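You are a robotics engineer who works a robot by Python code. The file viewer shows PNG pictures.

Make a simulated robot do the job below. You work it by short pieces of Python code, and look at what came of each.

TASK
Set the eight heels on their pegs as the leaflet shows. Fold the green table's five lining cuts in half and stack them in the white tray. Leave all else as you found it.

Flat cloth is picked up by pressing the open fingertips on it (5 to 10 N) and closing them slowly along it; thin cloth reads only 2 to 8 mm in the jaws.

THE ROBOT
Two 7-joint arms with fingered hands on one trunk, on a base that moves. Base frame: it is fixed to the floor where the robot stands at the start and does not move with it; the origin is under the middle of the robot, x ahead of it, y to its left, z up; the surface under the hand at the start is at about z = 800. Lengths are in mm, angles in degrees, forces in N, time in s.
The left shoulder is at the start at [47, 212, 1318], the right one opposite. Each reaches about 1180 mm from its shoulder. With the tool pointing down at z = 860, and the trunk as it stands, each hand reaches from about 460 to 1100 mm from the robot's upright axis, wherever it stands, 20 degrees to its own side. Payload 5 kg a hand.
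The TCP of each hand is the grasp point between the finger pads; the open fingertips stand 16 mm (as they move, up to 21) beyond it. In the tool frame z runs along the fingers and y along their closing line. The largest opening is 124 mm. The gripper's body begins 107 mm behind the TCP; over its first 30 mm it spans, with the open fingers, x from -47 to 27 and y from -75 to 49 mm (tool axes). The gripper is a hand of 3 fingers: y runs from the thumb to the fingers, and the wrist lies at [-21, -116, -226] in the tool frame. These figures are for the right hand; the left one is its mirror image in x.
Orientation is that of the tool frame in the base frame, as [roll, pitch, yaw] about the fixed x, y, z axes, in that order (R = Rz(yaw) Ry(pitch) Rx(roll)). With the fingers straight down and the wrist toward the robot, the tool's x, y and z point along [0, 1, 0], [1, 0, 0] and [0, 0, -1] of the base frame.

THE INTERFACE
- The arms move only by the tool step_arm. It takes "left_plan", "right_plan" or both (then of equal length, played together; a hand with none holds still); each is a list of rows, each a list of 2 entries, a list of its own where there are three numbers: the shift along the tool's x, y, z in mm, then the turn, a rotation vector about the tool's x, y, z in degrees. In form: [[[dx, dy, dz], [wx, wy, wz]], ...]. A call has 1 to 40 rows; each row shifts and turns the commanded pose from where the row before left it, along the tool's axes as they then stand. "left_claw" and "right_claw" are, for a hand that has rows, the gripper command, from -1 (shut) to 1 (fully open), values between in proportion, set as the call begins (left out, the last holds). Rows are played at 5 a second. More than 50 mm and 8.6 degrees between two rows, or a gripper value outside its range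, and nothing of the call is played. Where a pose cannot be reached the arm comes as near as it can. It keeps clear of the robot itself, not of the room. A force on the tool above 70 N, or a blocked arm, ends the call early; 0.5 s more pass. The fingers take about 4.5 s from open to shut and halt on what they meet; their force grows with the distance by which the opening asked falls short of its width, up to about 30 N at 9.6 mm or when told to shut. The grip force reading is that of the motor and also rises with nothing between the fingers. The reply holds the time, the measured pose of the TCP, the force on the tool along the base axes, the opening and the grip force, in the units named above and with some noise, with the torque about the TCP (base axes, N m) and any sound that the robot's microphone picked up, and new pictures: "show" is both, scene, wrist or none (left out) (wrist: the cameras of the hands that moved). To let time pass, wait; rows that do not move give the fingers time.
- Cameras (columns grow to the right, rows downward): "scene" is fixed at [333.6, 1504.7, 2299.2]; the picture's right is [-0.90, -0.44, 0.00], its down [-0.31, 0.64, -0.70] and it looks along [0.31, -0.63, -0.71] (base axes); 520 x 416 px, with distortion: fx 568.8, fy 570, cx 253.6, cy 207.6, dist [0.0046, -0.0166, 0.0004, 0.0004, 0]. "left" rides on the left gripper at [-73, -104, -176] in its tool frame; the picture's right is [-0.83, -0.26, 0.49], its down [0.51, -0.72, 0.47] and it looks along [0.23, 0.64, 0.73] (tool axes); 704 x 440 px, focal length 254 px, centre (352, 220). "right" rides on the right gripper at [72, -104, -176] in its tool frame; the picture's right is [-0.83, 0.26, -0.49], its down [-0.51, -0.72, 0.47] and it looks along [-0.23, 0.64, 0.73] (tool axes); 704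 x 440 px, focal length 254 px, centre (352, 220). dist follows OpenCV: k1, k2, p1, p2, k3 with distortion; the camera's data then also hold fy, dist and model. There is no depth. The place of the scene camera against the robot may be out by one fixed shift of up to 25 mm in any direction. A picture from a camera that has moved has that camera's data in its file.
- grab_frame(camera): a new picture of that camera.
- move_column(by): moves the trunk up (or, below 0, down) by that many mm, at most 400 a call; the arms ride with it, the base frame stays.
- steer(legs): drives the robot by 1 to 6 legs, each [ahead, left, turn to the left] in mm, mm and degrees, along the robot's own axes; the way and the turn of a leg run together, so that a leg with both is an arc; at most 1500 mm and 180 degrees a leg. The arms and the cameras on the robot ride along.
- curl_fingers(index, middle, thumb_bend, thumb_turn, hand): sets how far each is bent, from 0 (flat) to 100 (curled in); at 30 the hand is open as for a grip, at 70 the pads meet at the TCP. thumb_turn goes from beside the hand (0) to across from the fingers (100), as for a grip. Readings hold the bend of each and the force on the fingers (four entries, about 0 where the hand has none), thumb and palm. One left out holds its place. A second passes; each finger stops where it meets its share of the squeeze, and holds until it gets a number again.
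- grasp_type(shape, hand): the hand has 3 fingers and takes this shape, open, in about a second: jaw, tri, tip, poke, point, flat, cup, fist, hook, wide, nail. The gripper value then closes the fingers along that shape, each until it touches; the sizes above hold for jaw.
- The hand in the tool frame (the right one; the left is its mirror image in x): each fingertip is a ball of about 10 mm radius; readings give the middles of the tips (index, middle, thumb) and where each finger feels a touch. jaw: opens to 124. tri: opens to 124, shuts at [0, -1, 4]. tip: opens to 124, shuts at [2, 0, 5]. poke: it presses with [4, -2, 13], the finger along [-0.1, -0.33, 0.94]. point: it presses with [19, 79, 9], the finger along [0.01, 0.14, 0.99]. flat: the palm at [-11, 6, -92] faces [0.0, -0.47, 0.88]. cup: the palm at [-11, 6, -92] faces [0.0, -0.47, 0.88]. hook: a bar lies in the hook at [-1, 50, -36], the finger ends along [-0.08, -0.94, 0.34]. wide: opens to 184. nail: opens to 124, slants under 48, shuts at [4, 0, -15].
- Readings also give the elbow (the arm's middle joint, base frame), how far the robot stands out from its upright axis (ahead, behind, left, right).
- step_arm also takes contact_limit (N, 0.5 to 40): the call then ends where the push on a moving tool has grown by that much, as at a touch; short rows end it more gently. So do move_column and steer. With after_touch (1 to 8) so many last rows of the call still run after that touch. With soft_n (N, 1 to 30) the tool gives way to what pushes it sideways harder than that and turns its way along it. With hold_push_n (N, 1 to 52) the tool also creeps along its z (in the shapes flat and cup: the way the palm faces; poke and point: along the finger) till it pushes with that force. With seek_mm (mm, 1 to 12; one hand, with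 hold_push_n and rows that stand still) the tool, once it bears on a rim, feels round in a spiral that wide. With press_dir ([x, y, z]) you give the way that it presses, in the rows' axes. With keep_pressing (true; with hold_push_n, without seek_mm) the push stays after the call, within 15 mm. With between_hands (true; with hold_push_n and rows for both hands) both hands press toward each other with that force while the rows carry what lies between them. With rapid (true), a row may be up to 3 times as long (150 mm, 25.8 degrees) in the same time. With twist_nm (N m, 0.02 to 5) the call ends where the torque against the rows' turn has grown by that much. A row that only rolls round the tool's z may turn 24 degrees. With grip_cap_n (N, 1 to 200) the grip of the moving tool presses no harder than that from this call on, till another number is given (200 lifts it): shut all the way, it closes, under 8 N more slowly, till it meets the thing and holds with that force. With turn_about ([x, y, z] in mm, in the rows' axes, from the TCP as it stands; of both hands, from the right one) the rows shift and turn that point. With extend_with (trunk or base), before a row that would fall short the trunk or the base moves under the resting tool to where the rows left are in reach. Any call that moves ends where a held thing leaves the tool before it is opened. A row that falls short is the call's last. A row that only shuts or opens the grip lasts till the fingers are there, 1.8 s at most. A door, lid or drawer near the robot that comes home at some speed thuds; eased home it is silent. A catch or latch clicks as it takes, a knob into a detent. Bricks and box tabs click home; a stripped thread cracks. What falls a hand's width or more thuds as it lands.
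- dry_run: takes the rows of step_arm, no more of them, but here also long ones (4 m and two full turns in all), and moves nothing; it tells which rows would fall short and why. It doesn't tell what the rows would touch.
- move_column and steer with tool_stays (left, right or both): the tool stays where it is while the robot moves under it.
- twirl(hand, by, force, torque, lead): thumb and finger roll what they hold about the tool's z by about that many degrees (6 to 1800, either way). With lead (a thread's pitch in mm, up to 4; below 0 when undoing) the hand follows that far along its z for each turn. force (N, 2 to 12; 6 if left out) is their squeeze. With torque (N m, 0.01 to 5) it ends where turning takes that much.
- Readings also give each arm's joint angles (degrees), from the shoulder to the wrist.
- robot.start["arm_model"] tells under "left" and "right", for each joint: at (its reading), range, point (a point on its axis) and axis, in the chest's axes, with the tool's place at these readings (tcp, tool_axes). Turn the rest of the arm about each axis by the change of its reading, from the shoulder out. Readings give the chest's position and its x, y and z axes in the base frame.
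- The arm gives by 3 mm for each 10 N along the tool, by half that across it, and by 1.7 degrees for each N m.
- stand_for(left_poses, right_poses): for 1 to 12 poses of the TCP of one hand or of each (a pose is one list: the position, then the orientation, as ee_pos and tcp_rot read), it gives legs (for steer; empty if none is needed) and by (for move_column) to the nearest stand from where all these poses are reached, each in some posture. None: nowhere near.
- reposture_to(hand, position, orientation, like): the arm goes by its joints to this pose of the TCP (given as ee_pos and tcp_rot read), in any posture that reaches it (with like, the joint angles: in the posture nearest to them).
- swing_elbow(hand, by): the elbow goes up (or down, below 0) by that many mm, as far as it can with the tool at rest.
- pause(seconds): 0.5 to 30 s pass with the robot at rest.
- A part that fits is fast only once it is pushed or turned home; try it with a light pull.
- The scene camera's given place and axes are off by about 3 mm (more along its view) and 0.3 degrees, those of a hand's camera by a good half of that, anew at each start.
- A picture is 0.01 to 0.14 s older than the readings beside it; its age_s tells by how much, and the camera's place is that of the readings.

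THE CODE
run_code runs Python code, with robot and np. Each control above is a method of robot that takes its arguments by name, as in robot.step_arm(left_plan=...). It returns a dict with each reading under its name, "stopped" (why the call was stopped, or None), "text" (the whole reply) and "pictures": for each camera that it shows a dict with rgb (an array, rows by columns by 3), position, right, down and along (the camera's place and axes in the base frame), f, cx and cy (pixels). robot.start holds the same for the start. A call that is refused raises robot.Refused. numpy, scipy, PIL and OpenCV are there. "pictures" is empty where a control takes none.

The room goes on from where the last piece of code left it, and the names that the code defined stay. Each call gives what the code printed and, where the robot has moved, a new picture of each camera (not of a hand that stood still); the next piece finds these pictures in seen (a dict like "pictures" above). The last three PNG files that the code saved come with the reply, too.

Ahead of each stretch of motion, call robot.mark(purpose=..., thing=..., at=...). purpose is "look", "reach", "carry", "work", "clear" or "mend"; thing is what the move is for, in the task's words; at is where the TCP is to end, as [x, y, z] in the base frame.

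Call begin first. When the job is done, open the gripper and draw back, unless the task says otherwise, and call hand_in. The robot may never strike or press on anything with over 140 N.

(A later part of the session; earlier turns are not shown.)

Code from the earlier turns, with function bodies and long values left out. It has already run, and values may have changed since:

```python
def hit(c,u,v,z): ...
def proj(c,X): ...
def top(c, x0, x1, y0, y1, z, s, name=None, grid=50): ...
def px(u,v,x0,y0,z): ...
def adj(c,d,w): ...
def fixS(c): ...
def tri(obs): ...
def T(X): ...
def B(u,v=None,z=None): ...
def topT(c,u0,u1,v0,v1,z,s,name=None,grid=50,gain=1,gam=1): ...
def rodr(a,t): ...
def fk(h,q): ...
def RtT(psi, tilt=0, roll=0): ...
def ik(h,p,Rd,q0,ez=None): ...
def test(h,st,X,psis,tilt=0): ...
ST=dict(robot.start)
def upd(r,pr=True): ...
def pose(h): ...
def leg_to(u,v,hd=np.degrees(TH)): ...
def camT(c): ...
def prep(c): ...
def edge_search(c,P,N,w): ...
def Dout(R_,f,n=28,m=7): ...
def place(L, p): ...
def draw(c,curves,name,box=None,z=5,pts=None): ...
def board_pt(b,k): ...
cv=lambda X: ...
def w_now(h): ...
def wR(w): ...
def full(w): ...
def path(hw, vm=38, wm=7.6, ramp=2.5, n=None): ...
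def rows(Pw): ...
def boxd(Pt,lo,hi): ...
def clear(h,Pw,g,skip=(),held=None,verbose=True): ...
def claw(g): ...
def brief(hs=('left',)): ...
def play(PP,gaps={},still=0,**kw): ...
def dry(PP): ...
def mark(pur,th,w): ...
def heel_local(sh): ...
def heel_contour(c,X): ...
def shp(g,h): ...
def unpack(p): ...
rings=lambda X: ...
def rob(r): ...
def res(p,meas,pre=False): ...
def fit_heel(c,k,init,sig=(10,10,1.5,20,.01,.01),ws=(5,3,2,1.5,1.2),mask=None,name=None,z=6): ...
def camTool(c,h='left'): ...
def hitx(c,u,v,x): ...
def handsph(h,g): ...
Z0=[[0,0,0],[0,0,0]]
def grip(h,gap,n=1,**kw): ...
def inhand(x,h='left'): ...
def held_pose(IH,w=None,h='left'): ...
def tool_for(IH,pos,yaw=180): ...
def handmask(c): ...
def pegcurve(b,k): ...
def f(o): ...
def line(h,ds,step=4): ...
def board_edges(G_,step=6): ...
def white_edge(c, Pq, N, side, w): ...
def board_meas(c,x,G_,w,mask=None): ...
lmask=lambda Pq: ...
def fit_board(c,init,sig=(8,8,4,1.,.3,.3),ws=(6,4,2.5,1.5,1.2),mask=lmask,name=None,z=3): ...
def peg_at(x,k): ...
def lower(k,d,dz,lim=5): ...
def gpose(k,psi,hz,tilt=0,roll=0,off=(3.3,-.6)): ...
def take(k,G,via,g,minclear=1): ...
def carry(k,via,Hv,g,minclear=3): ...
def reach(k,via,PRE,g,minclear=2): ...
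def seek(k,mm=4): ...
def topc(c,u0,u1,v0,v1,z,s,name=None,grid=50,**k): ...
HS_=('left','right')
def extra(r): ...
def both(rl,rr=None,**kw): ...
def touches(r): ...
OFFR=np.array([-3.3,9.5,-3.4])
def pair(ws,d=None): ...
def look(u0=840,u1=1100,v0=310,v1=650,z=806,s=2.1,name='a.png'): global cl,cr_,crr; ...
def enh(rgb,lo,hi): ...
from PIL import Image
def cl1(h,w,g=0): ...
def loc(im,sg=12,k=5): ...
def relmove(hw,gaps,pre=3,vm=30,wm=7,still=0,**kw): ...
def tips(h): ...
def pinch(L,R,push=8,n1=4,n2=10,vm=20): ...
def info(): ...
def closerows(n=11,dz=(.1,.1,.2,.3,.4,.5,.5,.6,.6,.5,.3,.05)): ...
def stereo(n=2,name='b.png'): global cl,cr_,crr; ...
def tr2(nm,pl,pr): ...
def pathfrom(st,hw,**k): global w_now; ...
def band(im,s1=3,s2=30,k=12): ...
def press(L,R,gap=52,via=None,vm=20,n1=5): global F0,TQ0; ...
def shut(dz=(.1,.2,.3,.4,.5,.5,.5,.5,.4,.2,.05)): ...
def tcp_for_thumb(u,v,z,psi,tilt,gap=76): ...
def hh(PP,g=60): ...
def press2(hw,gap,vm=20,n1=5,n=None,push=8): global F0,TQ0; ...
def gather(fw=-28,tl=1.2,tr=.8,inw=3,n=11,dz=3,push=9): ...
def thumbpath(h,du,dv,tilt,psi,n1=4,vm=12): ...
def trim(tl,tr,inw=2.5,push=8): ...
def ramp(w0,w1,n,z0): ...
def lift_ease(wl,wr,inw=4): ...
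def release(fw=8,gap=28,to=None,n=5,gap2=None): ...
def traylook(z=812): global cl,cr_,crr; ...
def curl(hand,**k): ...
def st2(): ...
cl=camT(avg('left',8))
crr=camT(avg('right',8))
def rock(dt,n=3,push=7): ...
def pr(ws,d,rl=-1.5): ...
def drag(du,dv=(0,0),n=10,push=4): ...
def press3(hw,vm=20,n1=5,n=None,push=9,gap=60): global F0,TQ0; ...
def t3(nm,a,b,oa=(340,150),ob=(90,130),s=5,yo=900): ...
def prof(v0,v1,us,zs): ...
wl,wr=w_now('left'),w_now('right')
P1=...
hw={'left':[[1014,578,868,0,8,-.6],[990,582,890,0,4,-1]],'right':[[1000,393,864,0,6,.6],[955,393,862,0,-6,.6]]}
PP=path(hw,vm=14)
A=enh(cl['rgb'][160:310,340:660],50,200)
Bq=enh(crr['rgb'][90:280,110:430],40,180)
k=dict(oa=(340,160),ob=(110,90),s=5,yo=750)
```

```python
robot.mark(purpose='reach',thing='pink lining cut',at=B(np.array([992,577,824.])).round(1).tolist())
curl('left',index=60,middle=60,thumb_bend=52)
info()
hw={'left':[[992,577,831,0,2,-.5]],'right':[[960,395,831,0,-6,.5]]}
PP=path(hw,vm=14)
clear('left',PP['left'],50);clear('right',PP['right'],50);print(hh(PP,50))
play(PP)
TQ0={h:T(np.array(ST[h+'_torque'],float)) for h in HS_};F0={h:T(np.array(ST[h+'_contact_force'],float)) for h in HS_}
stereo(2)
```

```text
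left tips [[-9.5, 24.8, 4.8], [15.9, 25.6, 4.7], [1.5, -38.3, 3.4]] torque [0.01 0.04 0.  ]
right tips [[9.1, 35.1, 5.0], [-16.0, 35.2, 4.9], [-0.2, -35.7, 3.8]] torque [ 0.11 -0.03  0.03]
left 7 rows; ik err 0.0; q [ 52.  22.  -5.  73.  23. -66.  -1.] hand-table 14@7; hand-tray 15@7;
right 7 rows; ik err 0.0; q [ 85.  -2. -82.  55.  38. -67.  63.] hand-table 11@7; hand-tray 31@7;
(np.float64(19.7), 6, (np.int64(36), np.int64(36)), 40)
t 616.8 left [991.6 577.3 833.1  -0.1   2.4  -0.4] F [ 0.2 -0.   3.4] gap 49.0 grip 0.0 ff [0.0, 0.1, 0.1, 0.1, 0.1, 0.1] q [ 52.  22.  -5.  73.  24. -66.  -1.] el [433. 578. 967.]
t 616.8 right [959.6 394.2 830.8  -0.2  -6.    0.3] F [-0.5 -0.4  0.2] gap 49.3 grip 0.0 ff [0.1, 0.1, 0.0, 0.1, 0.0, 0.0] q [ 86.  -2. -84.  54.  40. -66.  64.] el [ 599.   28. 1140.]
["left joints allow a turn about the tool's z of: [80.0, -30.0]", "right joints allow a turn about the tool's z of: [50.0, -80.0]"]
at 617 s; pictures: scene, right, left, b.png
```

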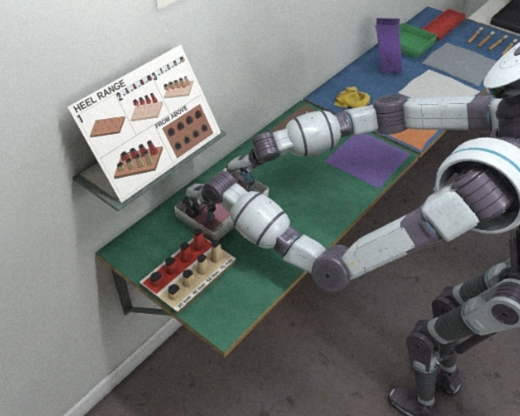

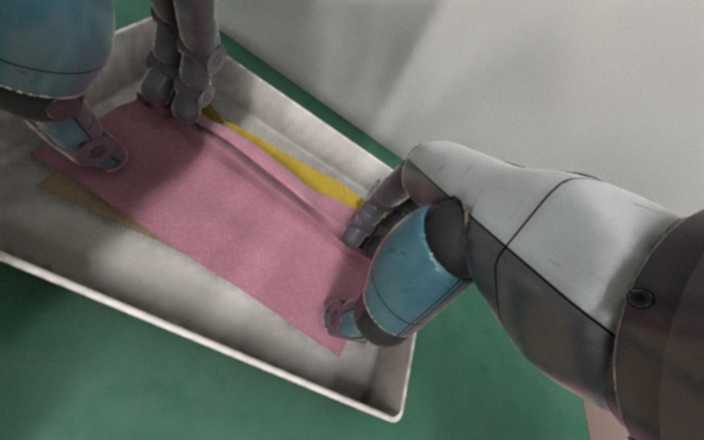

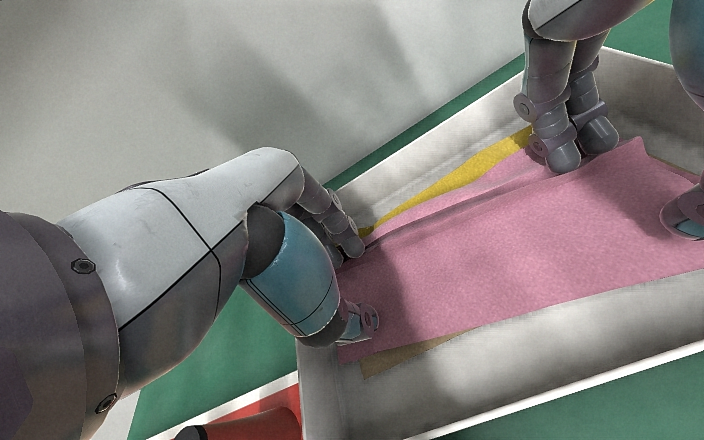

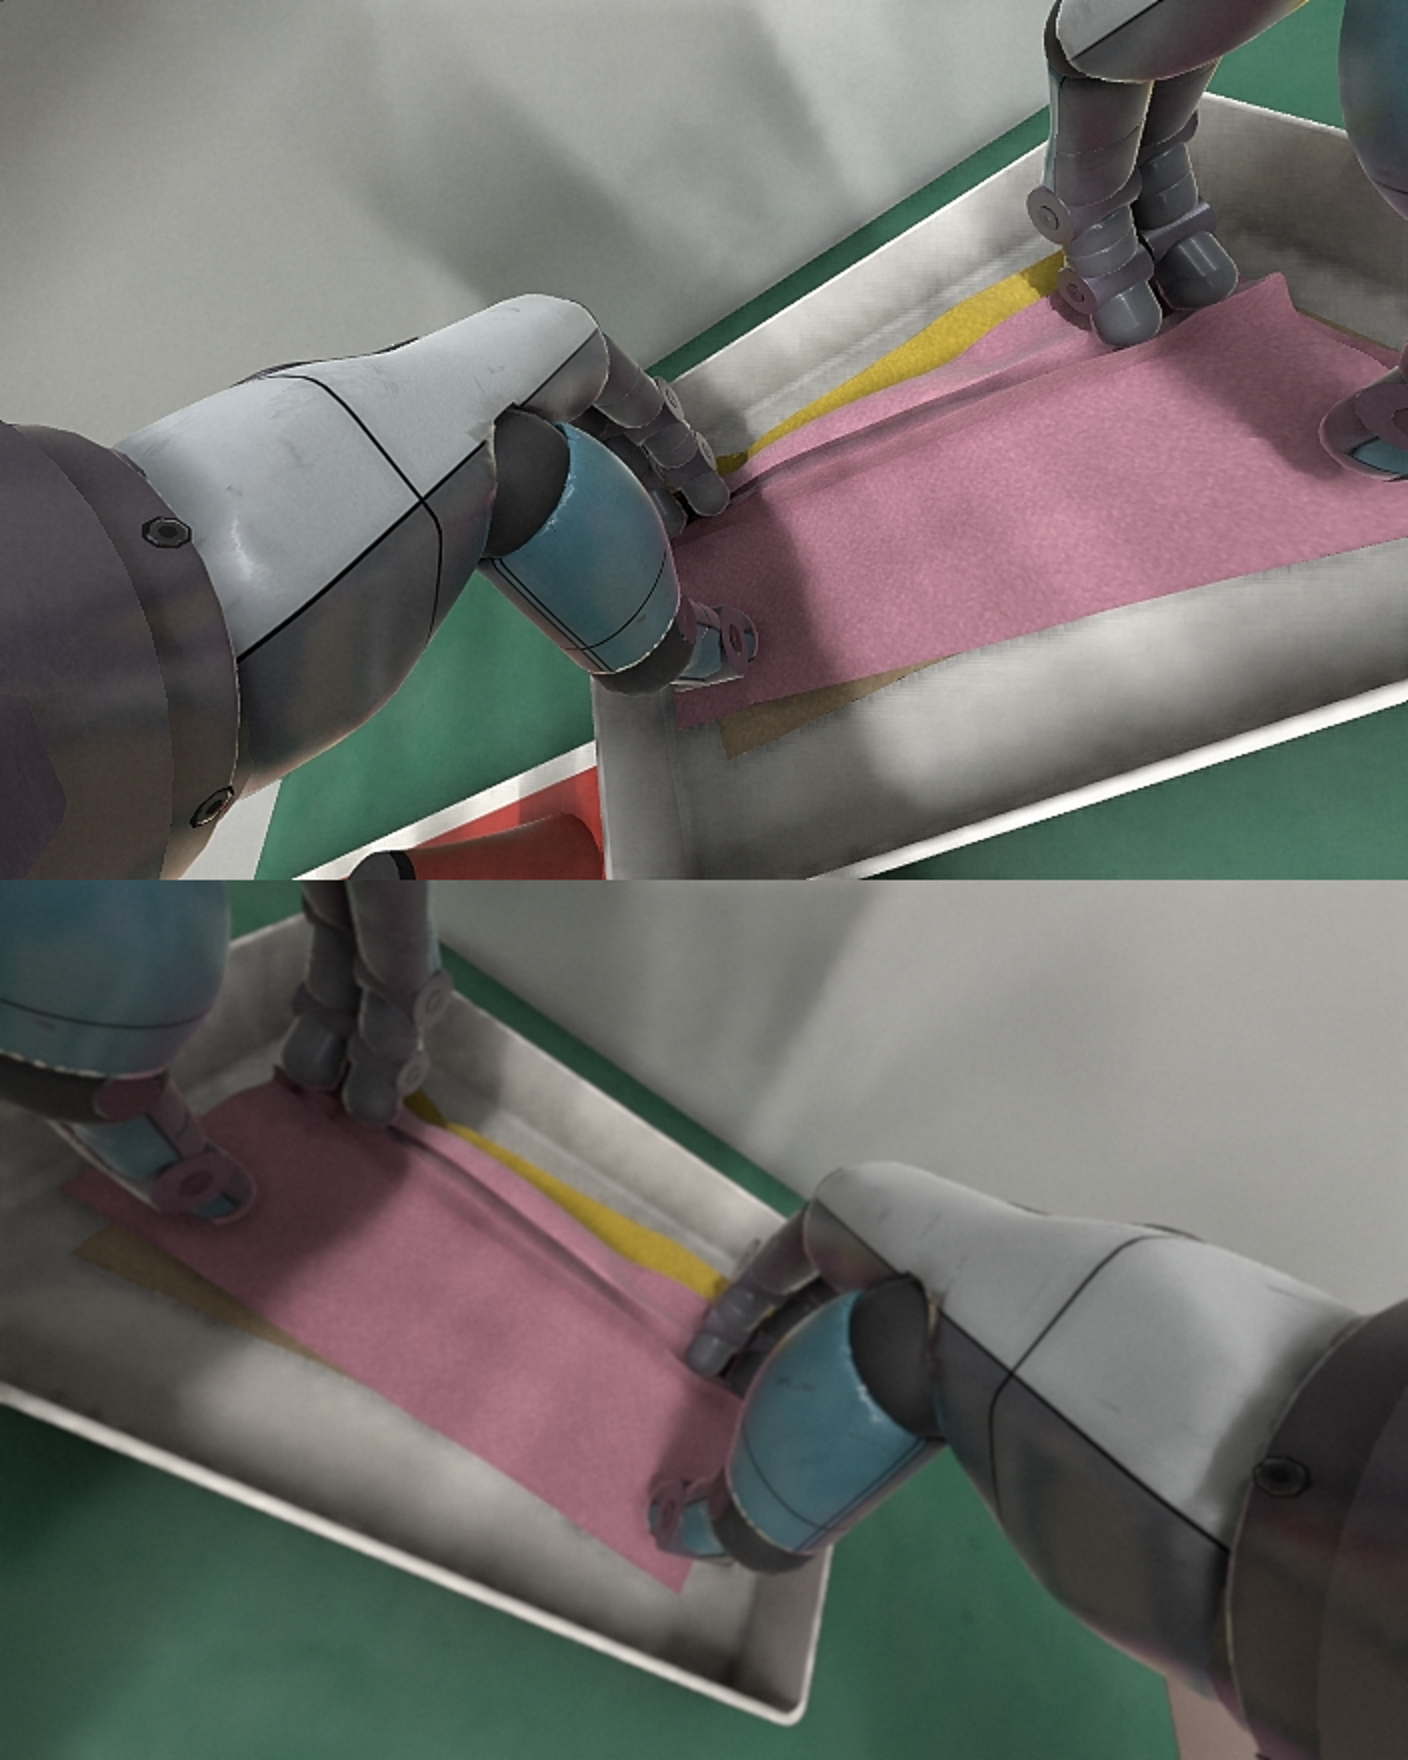

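```python
F0={'left':np.array([0.2,0,0]),'right':np.array([-.4,-.5,.25])};TQ0={'left':np.array([0.01,0.03,0]),'right':TQ0['right']}
def about(h,idx,dt,dz=0,n=4,w=None):
    w=w_now(h) if w is None else w;tip=np.mean([ST[h+'_fingertips'][i] for i in idx],0);p=w[:3]+wR(w)@tip;out=[w]
    for i in range(1,n+1):
        x=w.copy();x[4]+=dt*i/n;x[:3]=p-wR(x)@tip+[0,0,dz*i/n];out.append(x)
    return np.array(out)
robot.mark(purpose='work',thing='pink lining cut',at=B(np.array([992,577,828.])).round(1).tolist())
PP={'left':about('left',(0,1),8,0,5),'right':about('right',(0,1),0,-4,5)}
play(PP,still=1);st2()
```

```text
t 618.2 left [991.8 577.6 829.8  -0.2  10.1  -0.4] F [-0.3 -0.4  3.2] gap 49.0 grip 0.0 ff [0.0, 0.0, 0.1, 0.0, 0.0, 0.1] q [ 47.  22.  -3.  77.  23. -58.  -2.] el [405. 575. 946.]
t 618.2 right [959.8 395.  827.2  -0.2  -5.9   0.3] F [-0.1 -0.3  0.7] gap 49.3 grip 0.1 ff [0.0, 0.0, 0.1, 0.0, 0.0, 0.1] q [ 86.  -2. -84.  54.  40. -66.  64.] el [ 599.   29. 1138.]
["left joints allow a turn about the tool's z of: [100.0, -40.0]", "right joints allow a turn about the tool's z of: [50.0, -80.0]"]
left [991.8 577.6 829.8  -0.2  10.1  -0.4] lever [ 3.2 -2.1 16.5] tips [[-9.5, 24.8, 4.8], [16.3, 25.2, 3.4], [1.5, -38.3, 3.4]] bend [60.0, 60.0, 56.0, 100.0]
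right [959.8 395.  827.2  -0.2  -5.9   0.3] lever [   0.4 -145.1  -60.2] tips [[9.1, 35.1, 5.0], [-16.0, 35.2, 4.9], [-0.2, -35.7, 3.8]] bend [54.0, 54.0, 54.0, 100.0]
at 618 s; pictures: scene, right, left
```

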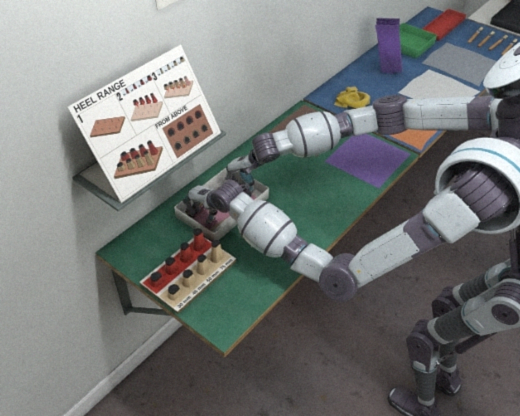

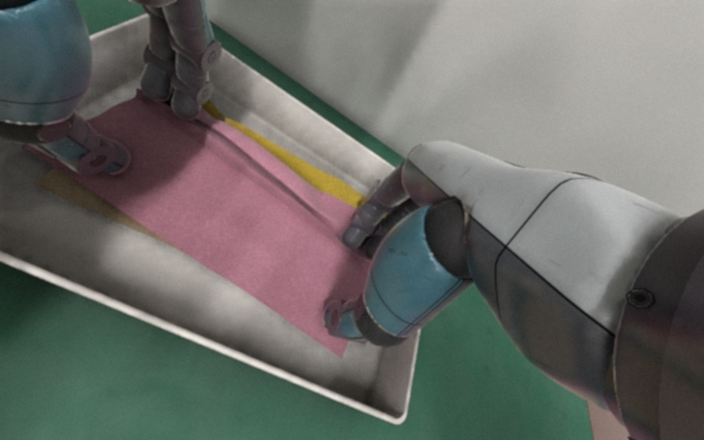

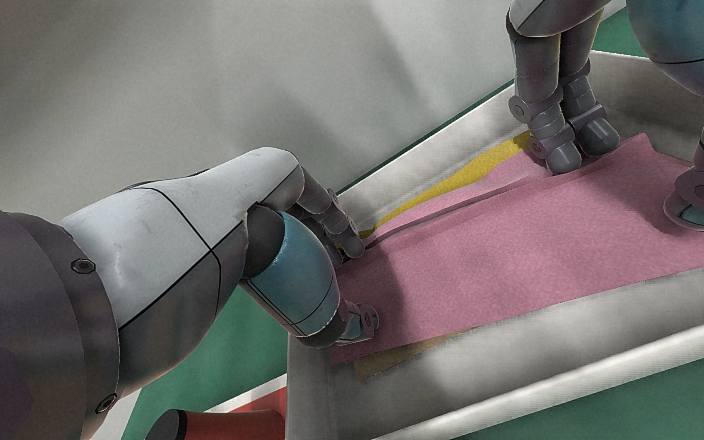

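```python
w=w_now('right');s=np.linspace(0,1,7);s=s*s*(3-2*s)*.5+s*.5
PP={'left':about('left',(0,1),2,0,6),'right':np.array([w+np.array([16,0,-1,0,0,0])*x for x in s])}
robot.mark(purpose='work',thing='pink lining cut',at=B(np.array([996,395,826.])).round(1).tolist())
play(PP,still=1);st2()
stereo(2);traylook(808)
```

```text
t 620.2 left [991.  577.3 830.   -0.2  11.8  -0.4] F [-0.7 -0.7  5.5] gap 48.7 grip 0.1 ff [0.1, 0.0, 0.0, 0.0, 0.1, 0.0] q [ 46.  21.  -3.  78.  23. -57.  -2.] el [399. 574. 941.]
t 620.2 right [975.2 394.3 826.6  -0.3  -5.9   0.4] F [-0.3 -0.5  0.6] gap 50.2 grip 0.0 ff [0.0, 0.1, 0.1, 0.1, 0.0, 0.0] q [ 86.  -4. -83.  50.  40. -64.  62.] el [ 598.   43. 1141.]
["left joints allow a turn about the tool's z of: [100.0, -40.0]", "right joints allow a turn about the tool's z of: [40.0, -70.0]"]
left [991.  577.3 830.   -0.2  11.8  -0.4] lever [  5.5 -24.1   3.7] tips [[-9.5, 24.8, 4.8], [15.7, 25.3, 4.7], [1.5, -38.3, 3.4]] bend [60.0, 60.0, 56.0, 100.0]
right [975.2 394.3 826.6  -0.3  -5.9   0.4] lever [   0.4 -270.4   19.1] tips [[8.5, 34.3, 4.3], [-16.0, 35.2, 4.9], [-0.2, -35.7, 3.8]] bend [54.0, 54.0, 54.0, 100.0]
at 620 s; pictures: scene, right, b.png, a.png
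```

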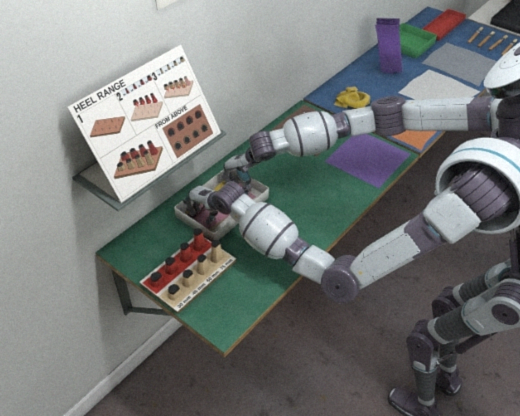

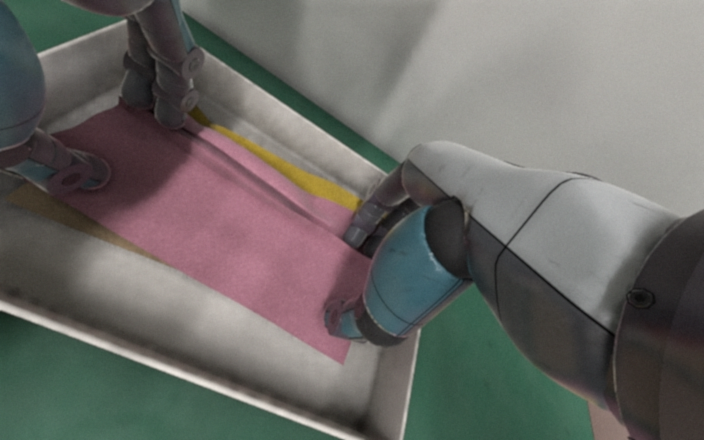

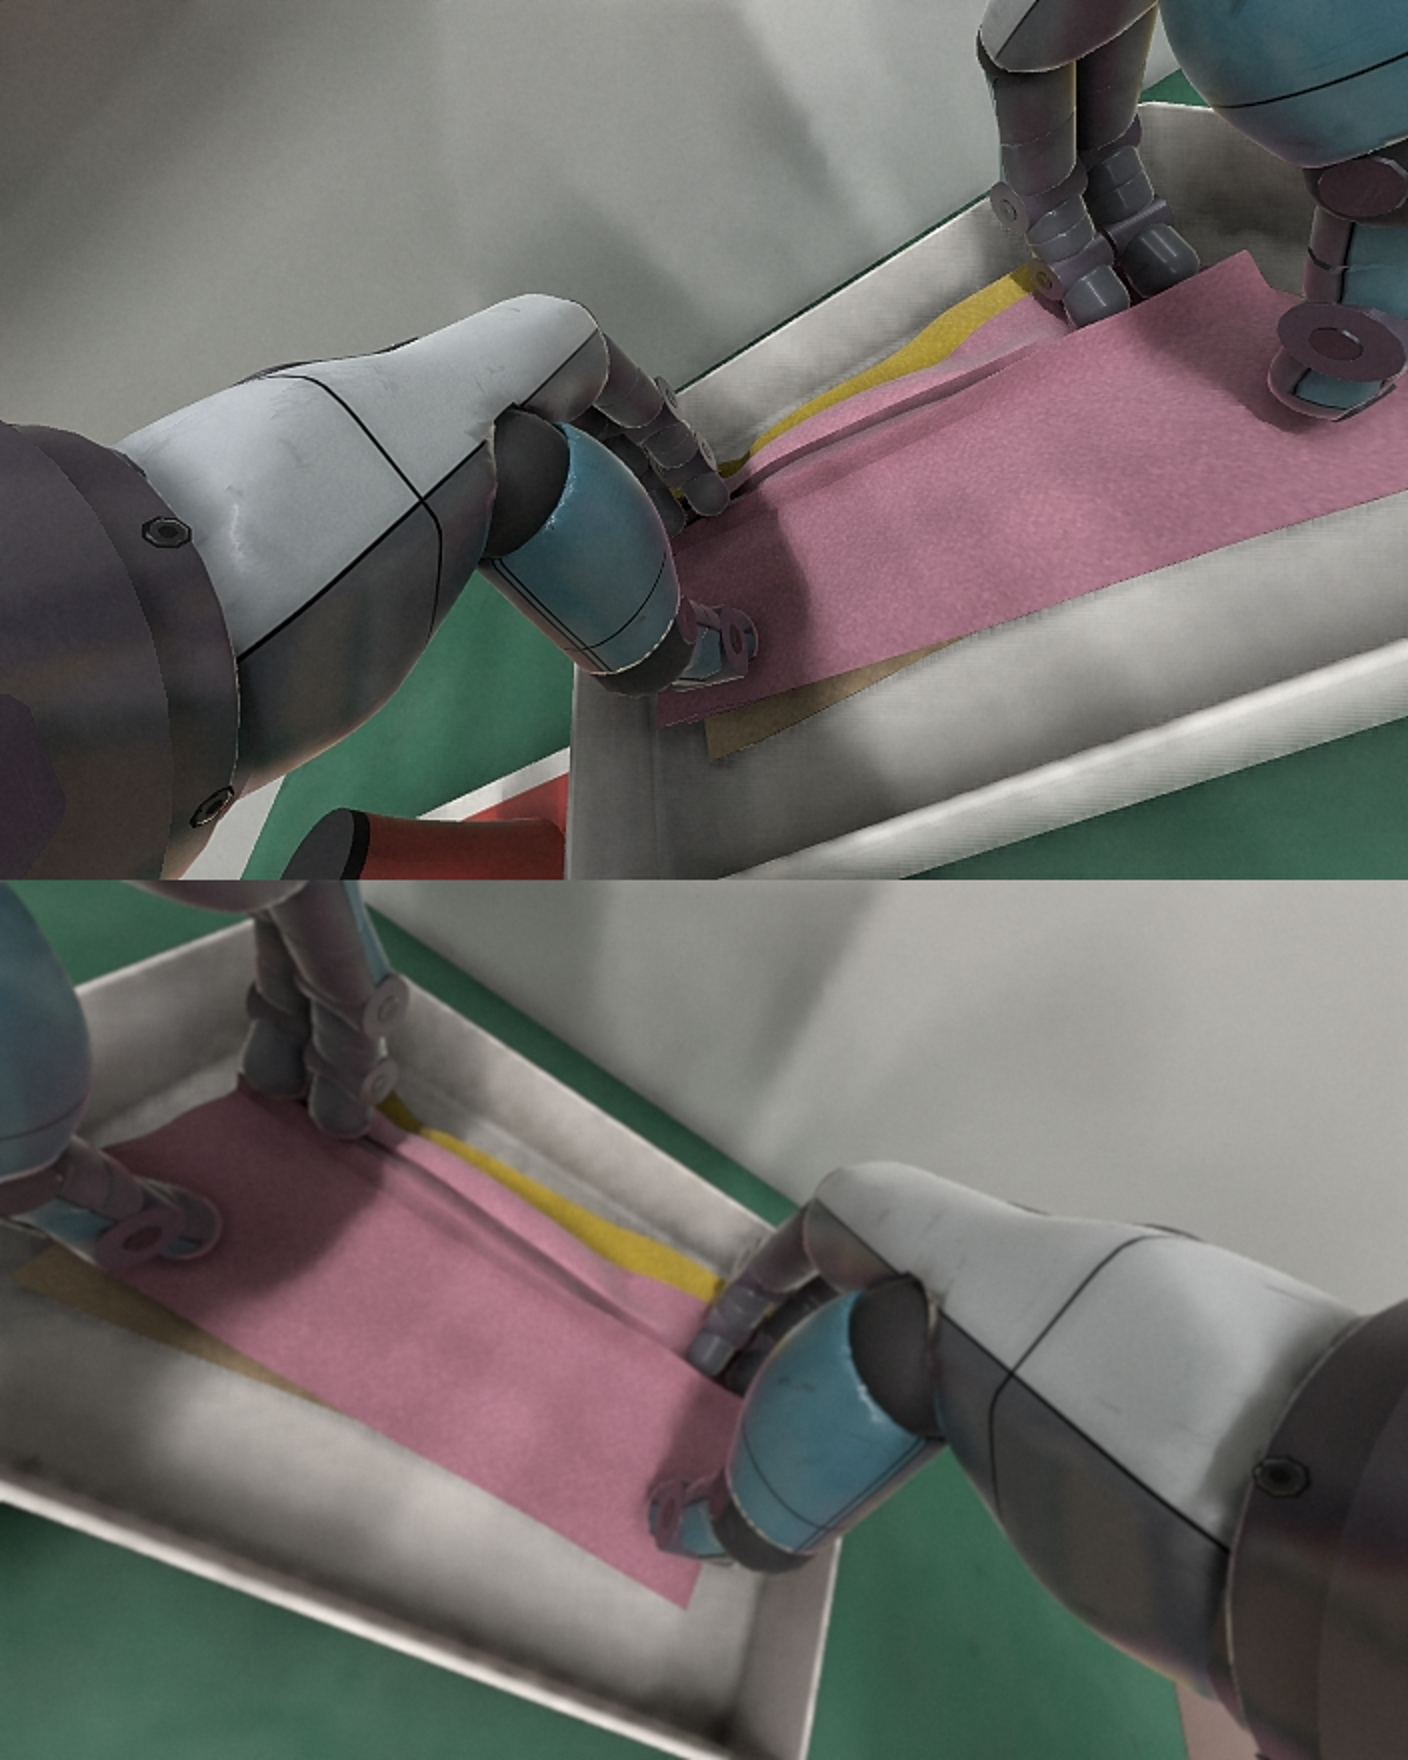

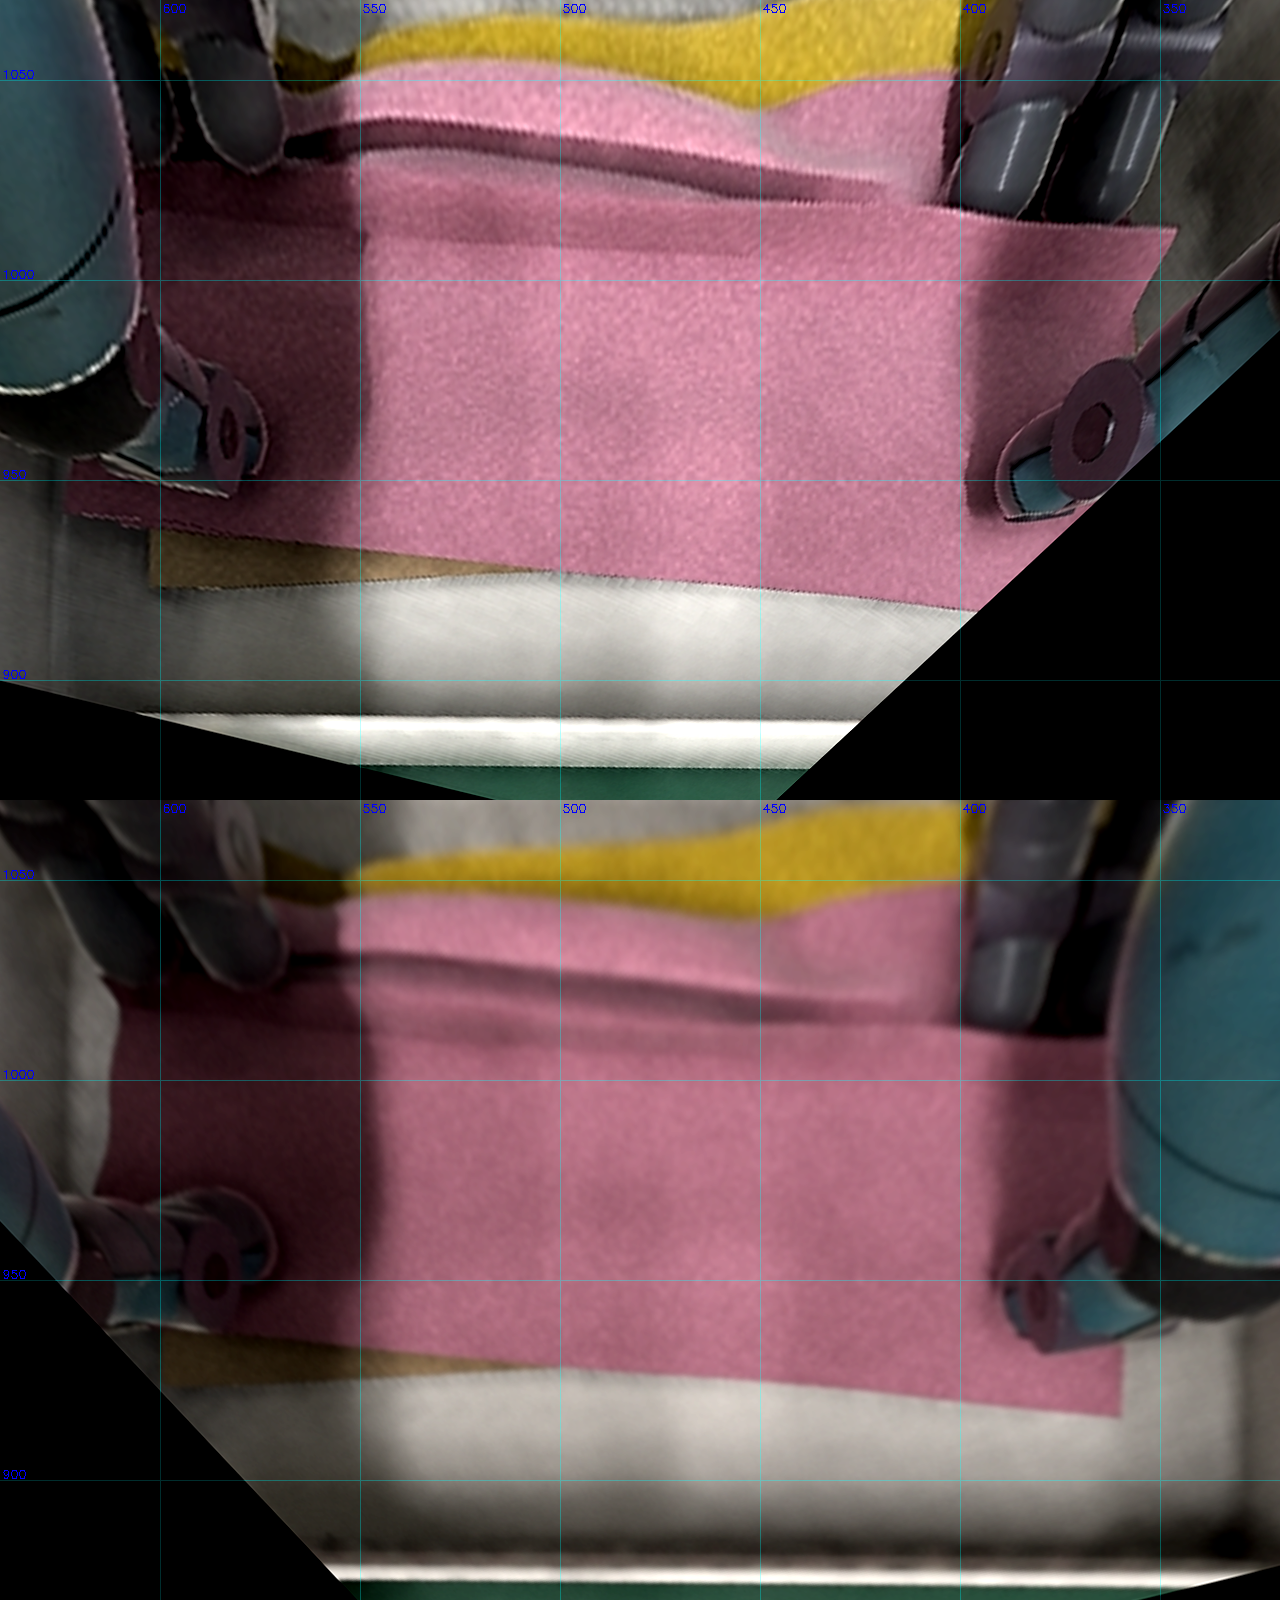

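```python
robot.mark(purpose='mend',thing='pink lining cut',at=B(np.array([975,395,821.])).round(1).tolist())
curl('right',thumb_bend=42);info()
Pw=about('right',(0,1),10,0,6)
clear('right',Pw,86)
w=Pw[-1];print('thumb',w[:3]-OFFR+wR(w)@np.array(ST['right_fingertips'][2]),'index',w[:3]-OFFR+wR(w)@np.array(ST['right_fingertips'][0]))
print(hh({'left':np.array([w_now('left')]*7),'right':Pw},60))
play({'right':Pw},still=1,contact_limit=5);st2()
stereo(2)
```

```text
left tips [[-9.5, 24.8, 4.8], [15.7, 25.3, 4.7], [1.5, -38.3, 3.4]] torque [0.03 0.21 0.03]
right tips [[8.5, 34.3, 4.3], [-16.0, 35.2, 4.9], [-3.2, -53.7, 3.8]] torque [0.07 0.03 0.02]
right 6 rows; ik err 0.0; q [ 84.  -0. -87.  58.  28. -63.  73.] hand-table 1@6; hand-tray 10@0;
thumb [924.51761809 381.83989549 816.30432325] index [1012.38799955  393.03923493  822.17891753]
(np.float64(18.7), 6, (np.int64(36), np.int64(36)), 40)
t 623.0 right [975.1 394.2 820.4  -0.    3.9   0.3] F [-0.1 -0.  -0.1] gap 73.9 grip 0.1 ff [0.0, 0.1, 0.0, 0.1, 0.0, 0.1] q [ 85.  -0. -88.  58.  29. -62.  73.] el [ 597.   17. 1129.]
["right joints allow a turn about the tool's z of: [50.0, -90.0]"]
left [991.2 577.5 829.9  -0.2  11.7  -0.4] lever [  5.9 -25.3  -6. ] tips [[-9.5, 24.8, 4.8], [15.7, 25.3, 4.7], [1.5, -38.3, 3.4]] bend [60.0, 60.0, 56.0, 100.0]
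right [975.1 394.2 820.4  -0.    3.9   0.3] lever [-0.4  6.4 90.1] tips [[8.5, 34.3, 4.3], [-16.0, 35.2, 4.9], [-3.2, -53.7, 3.8]] bend [54.0, 54.0, 43.0, 100.0]
at 623 s; pictures: scene, right, b.png
```

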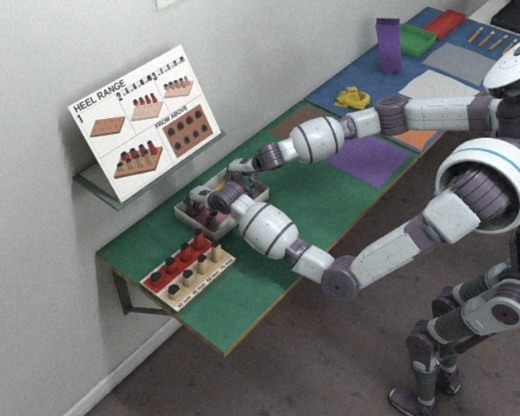

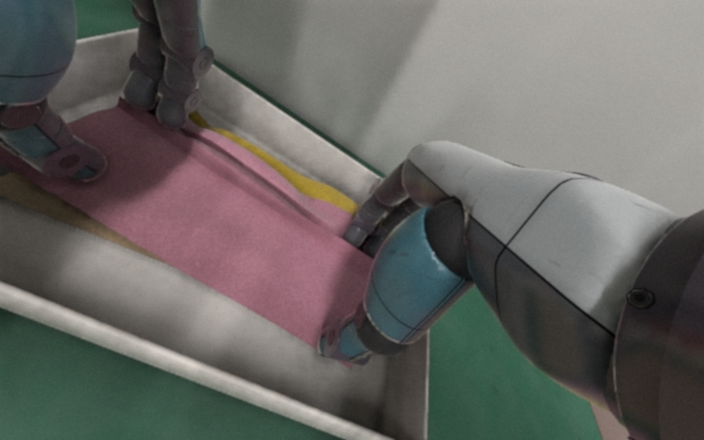

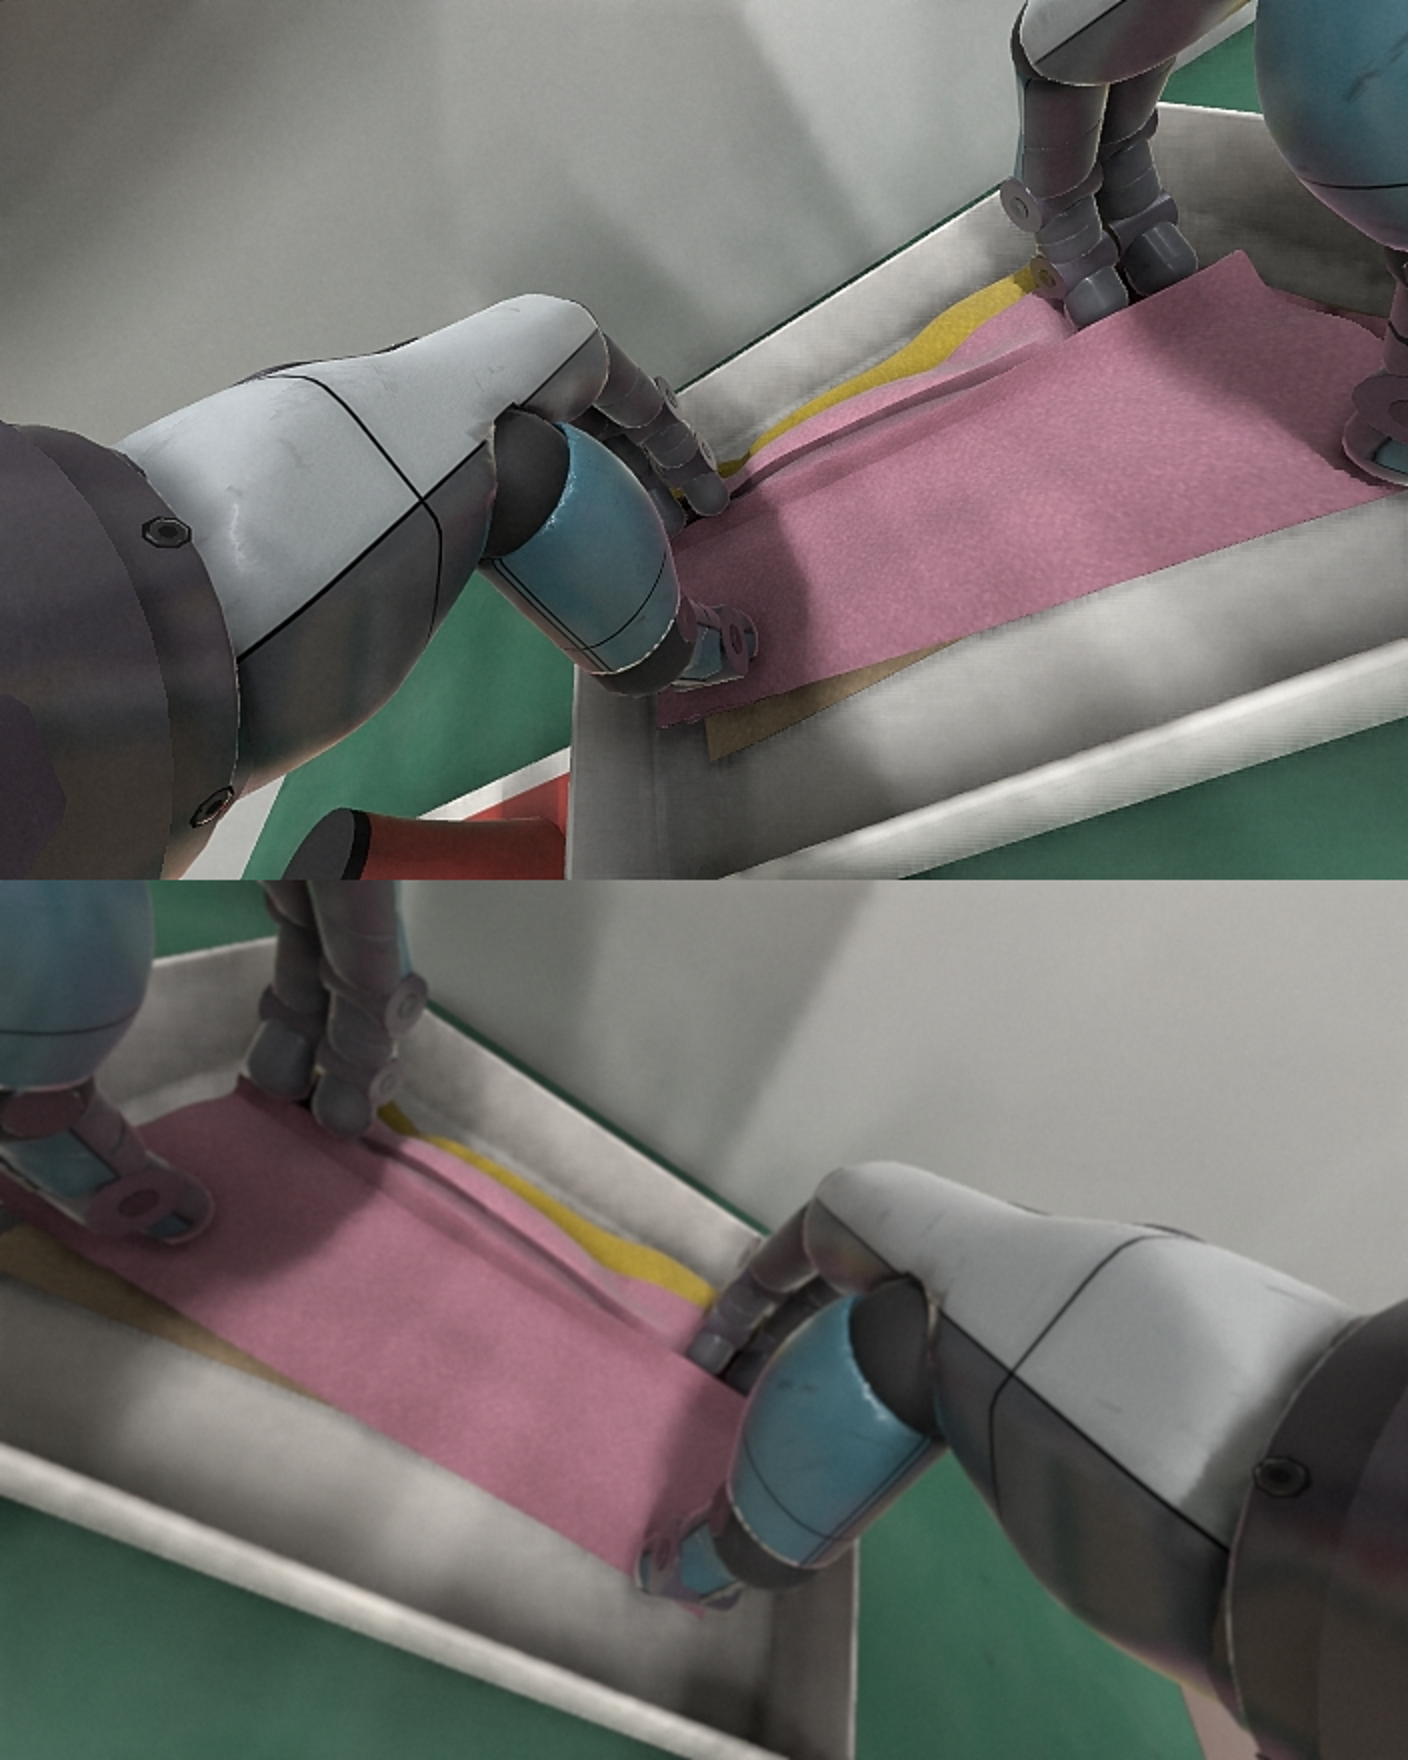

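```python
TQ0['right']=T(np.array(ST['right_torque'],float));F0['right']=T(np.array(ST['right_contact_force'],float))-[0,0,.2]
r=upd(robot.step_arm(right_plan=[Z0]*5,hold_push_n=4));brief(HS_);extra(r);st2()
```

```text
STOPPED: stopped in row 2 (right hand): the held thing left the tool; the commanded pose is now the measured one
t 623.9 left [991.4 578.2 830.1  -0.2  11.5  -0.4] F [-0.5 -0.5  3.7] gap 49.0 grip 0.1 ff [0.0, 0.0, 0.0, 0.1, 0.1, 0.0] q [ 46.  22.  -3.  78.  23. -57.  -2.] el [399. 574. 942.]
t 623.9 right [975.5 394.8 820.4  -0.1   3.7   0.3] F [ 0.  -0.1  0. ] gap 73.9 grip 0.0 ff [0.0, 0.0, 0.0, 0.1, 0.0, 0.1] q [ 85.  -1. -87.  58.  29. -62.  73.] el [ 597.   17. 1129.]
['stopped in row 2 (right hand): the held thing left the tool; the commanded pose is now the measured one']
left [991.4 578.2 830.1  -0.2  11.5  -0.4] lever [  3.7 -28.6  -1. ] tips [[-9.5, 24.8, 4.8], [15.7, 25.3, 4.7], [0.9, -38.0, 3.1]] bend [60.0, 60.0, 56.0, 100.0]
right [975.5 394.8 820.4  -0.1   3.7   0.3] lever [   0.3 -242.6    6.5] tips [[9.1, 34.7, 4.4], [-16.0, 35.2, 4.9], [-3.2, -53.7, 3.8]] bend [54.0, 54.0, 43.0, 100.0]
at 624 s; pictures: scene
```

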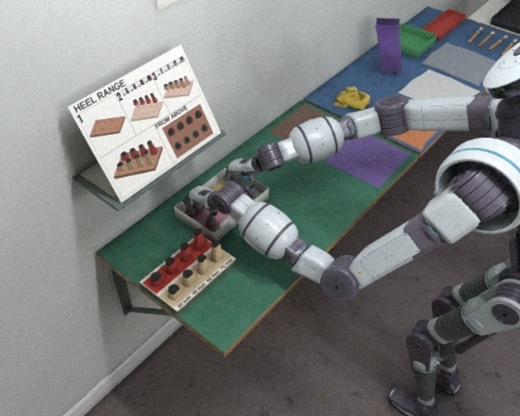

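```python
r=upd(robot.step_arm(right_plan=[Z0]*5,hold_push_n=4));brief(HS_);extra(r);st2()
```

```text
t 625.3 left [991.  577.9 830.5  -0.2  11.6  -0.4] F [ 0.1 -0.2  2.5] gap 48.7 grip 0.0 ff [0.0, 0.1, 0.0, 0.1, 0.0, 0.0] q [ 46.  22.  -3.  78.  23. -57.  -2.] el [399. 574. 941.]
t 625.3 right [975.3 394.6 819.7  -0.1   3.5   0.3] F [ 0.7 -0.   3.9] gap 73.9 grip 0.1 ff [0.0, 0.1, 0.1, 0.1, 0.0, 0.0] q [ 85.  -1. -87.  57.  29. -62.  73.] el [ 596.   18. 1129.]
left [991.  577.9 830.5  -0.2  11.6  -0.4] lever [  2.5 -14.2   1.7] tips [[-9.5, 24.8, 4.8], [15.7, 25.3, 4.7], [0.9, -38.0, 3.1]] bend [60.0, 60.0, 56.0, 100.0]
right [975.3 394.6 819.7  -0.1   3.5   0.3] lever [  4.2 -50.2  -5.5] tips [[9.1, 34.7, 4.4], [-16.0, 35.2, 4.9], [-3.2, -53.7, 3.8]] bend [54.0, 54.0, 43.0, 100.0]
at 625 s; pictures: scene
```

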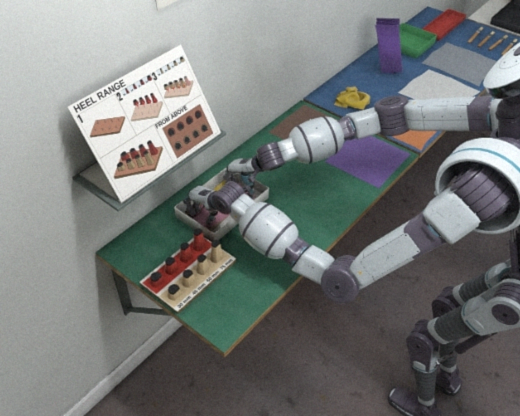

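```python
Pw=about('right',(2,),-1.5,0,2)
both([Z0]*3,rows(Pw)+[Z0],hold_push_n=5);st2()
curl('right',index=67,middle=67);st2()
stereo(2);traylook(808)
```

```text
t 626.1 left [991.8 577.4 830.2  -0.2  11.6  -0.4] F [-0.6  0.   4.7] gap 49.0 grip 0.0 ff [0.0, 0.0, 0.0, 0.0, 0.0, 0.0] q [ 46.  21.  -3.  78.  23. -57.  -2.] el [400. 575. 942.]
t 626.1 right [975.5 394.8 818.9  -0.1   2.3   0.4] F [ 0.7 -0.4  4.7] gap 74.2 grip 0.1 ff [0.0, 0.0, 0.1, 0.1, 0.1, 0.0] q [ 85.  -1. -87.  56.  31. -62.  71.] el [ 596.   22. 1129.]
left [991.8 577.4 830.2  -0.2  11.6  -0.4] lever [  4.7 -31.8   1.2] tips [[-9.5, 24.8, 4.8], [15.7, 25.3, 4.7], [1.7, -37.6, 2.0]] bend [60.0, 60.0, 56.0, 100.0]
right [975.5 394.8 818.9  -0.1   2.3   0.4] lever [  5.    9.3 -20.3] tips [[9.1, 34.7, 4.4], [-16.0, 35.2, 4.9], [-3.2, -53.7, 3.8]] bend [54.0, 54.0, 43.0, 100.0]
left [991.6 577.5 830.2  -0.2  11.6  -0.4] lever [  4.9 -37.    1.6] tips [[-9.5, 24.8, 4.8], [15.7, 25.3, 4.7], [1.7, -37.6, 2.0]] bend [60.0, 60.0, 56.0, 100.0]
right [975.9 395.2 819.9  -0.    2.6   0.5] lever [ 6.7 12.7 -7.5] tips [[9.2, 16.3, 5.9], [-15.9, 15.3, 4.2], [-3.2, -53.7, 3.8]] bend [65.0, 67.0, 44.0, 100.0]
at 627 s; pictures: scene, right, b.png, a.png
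```

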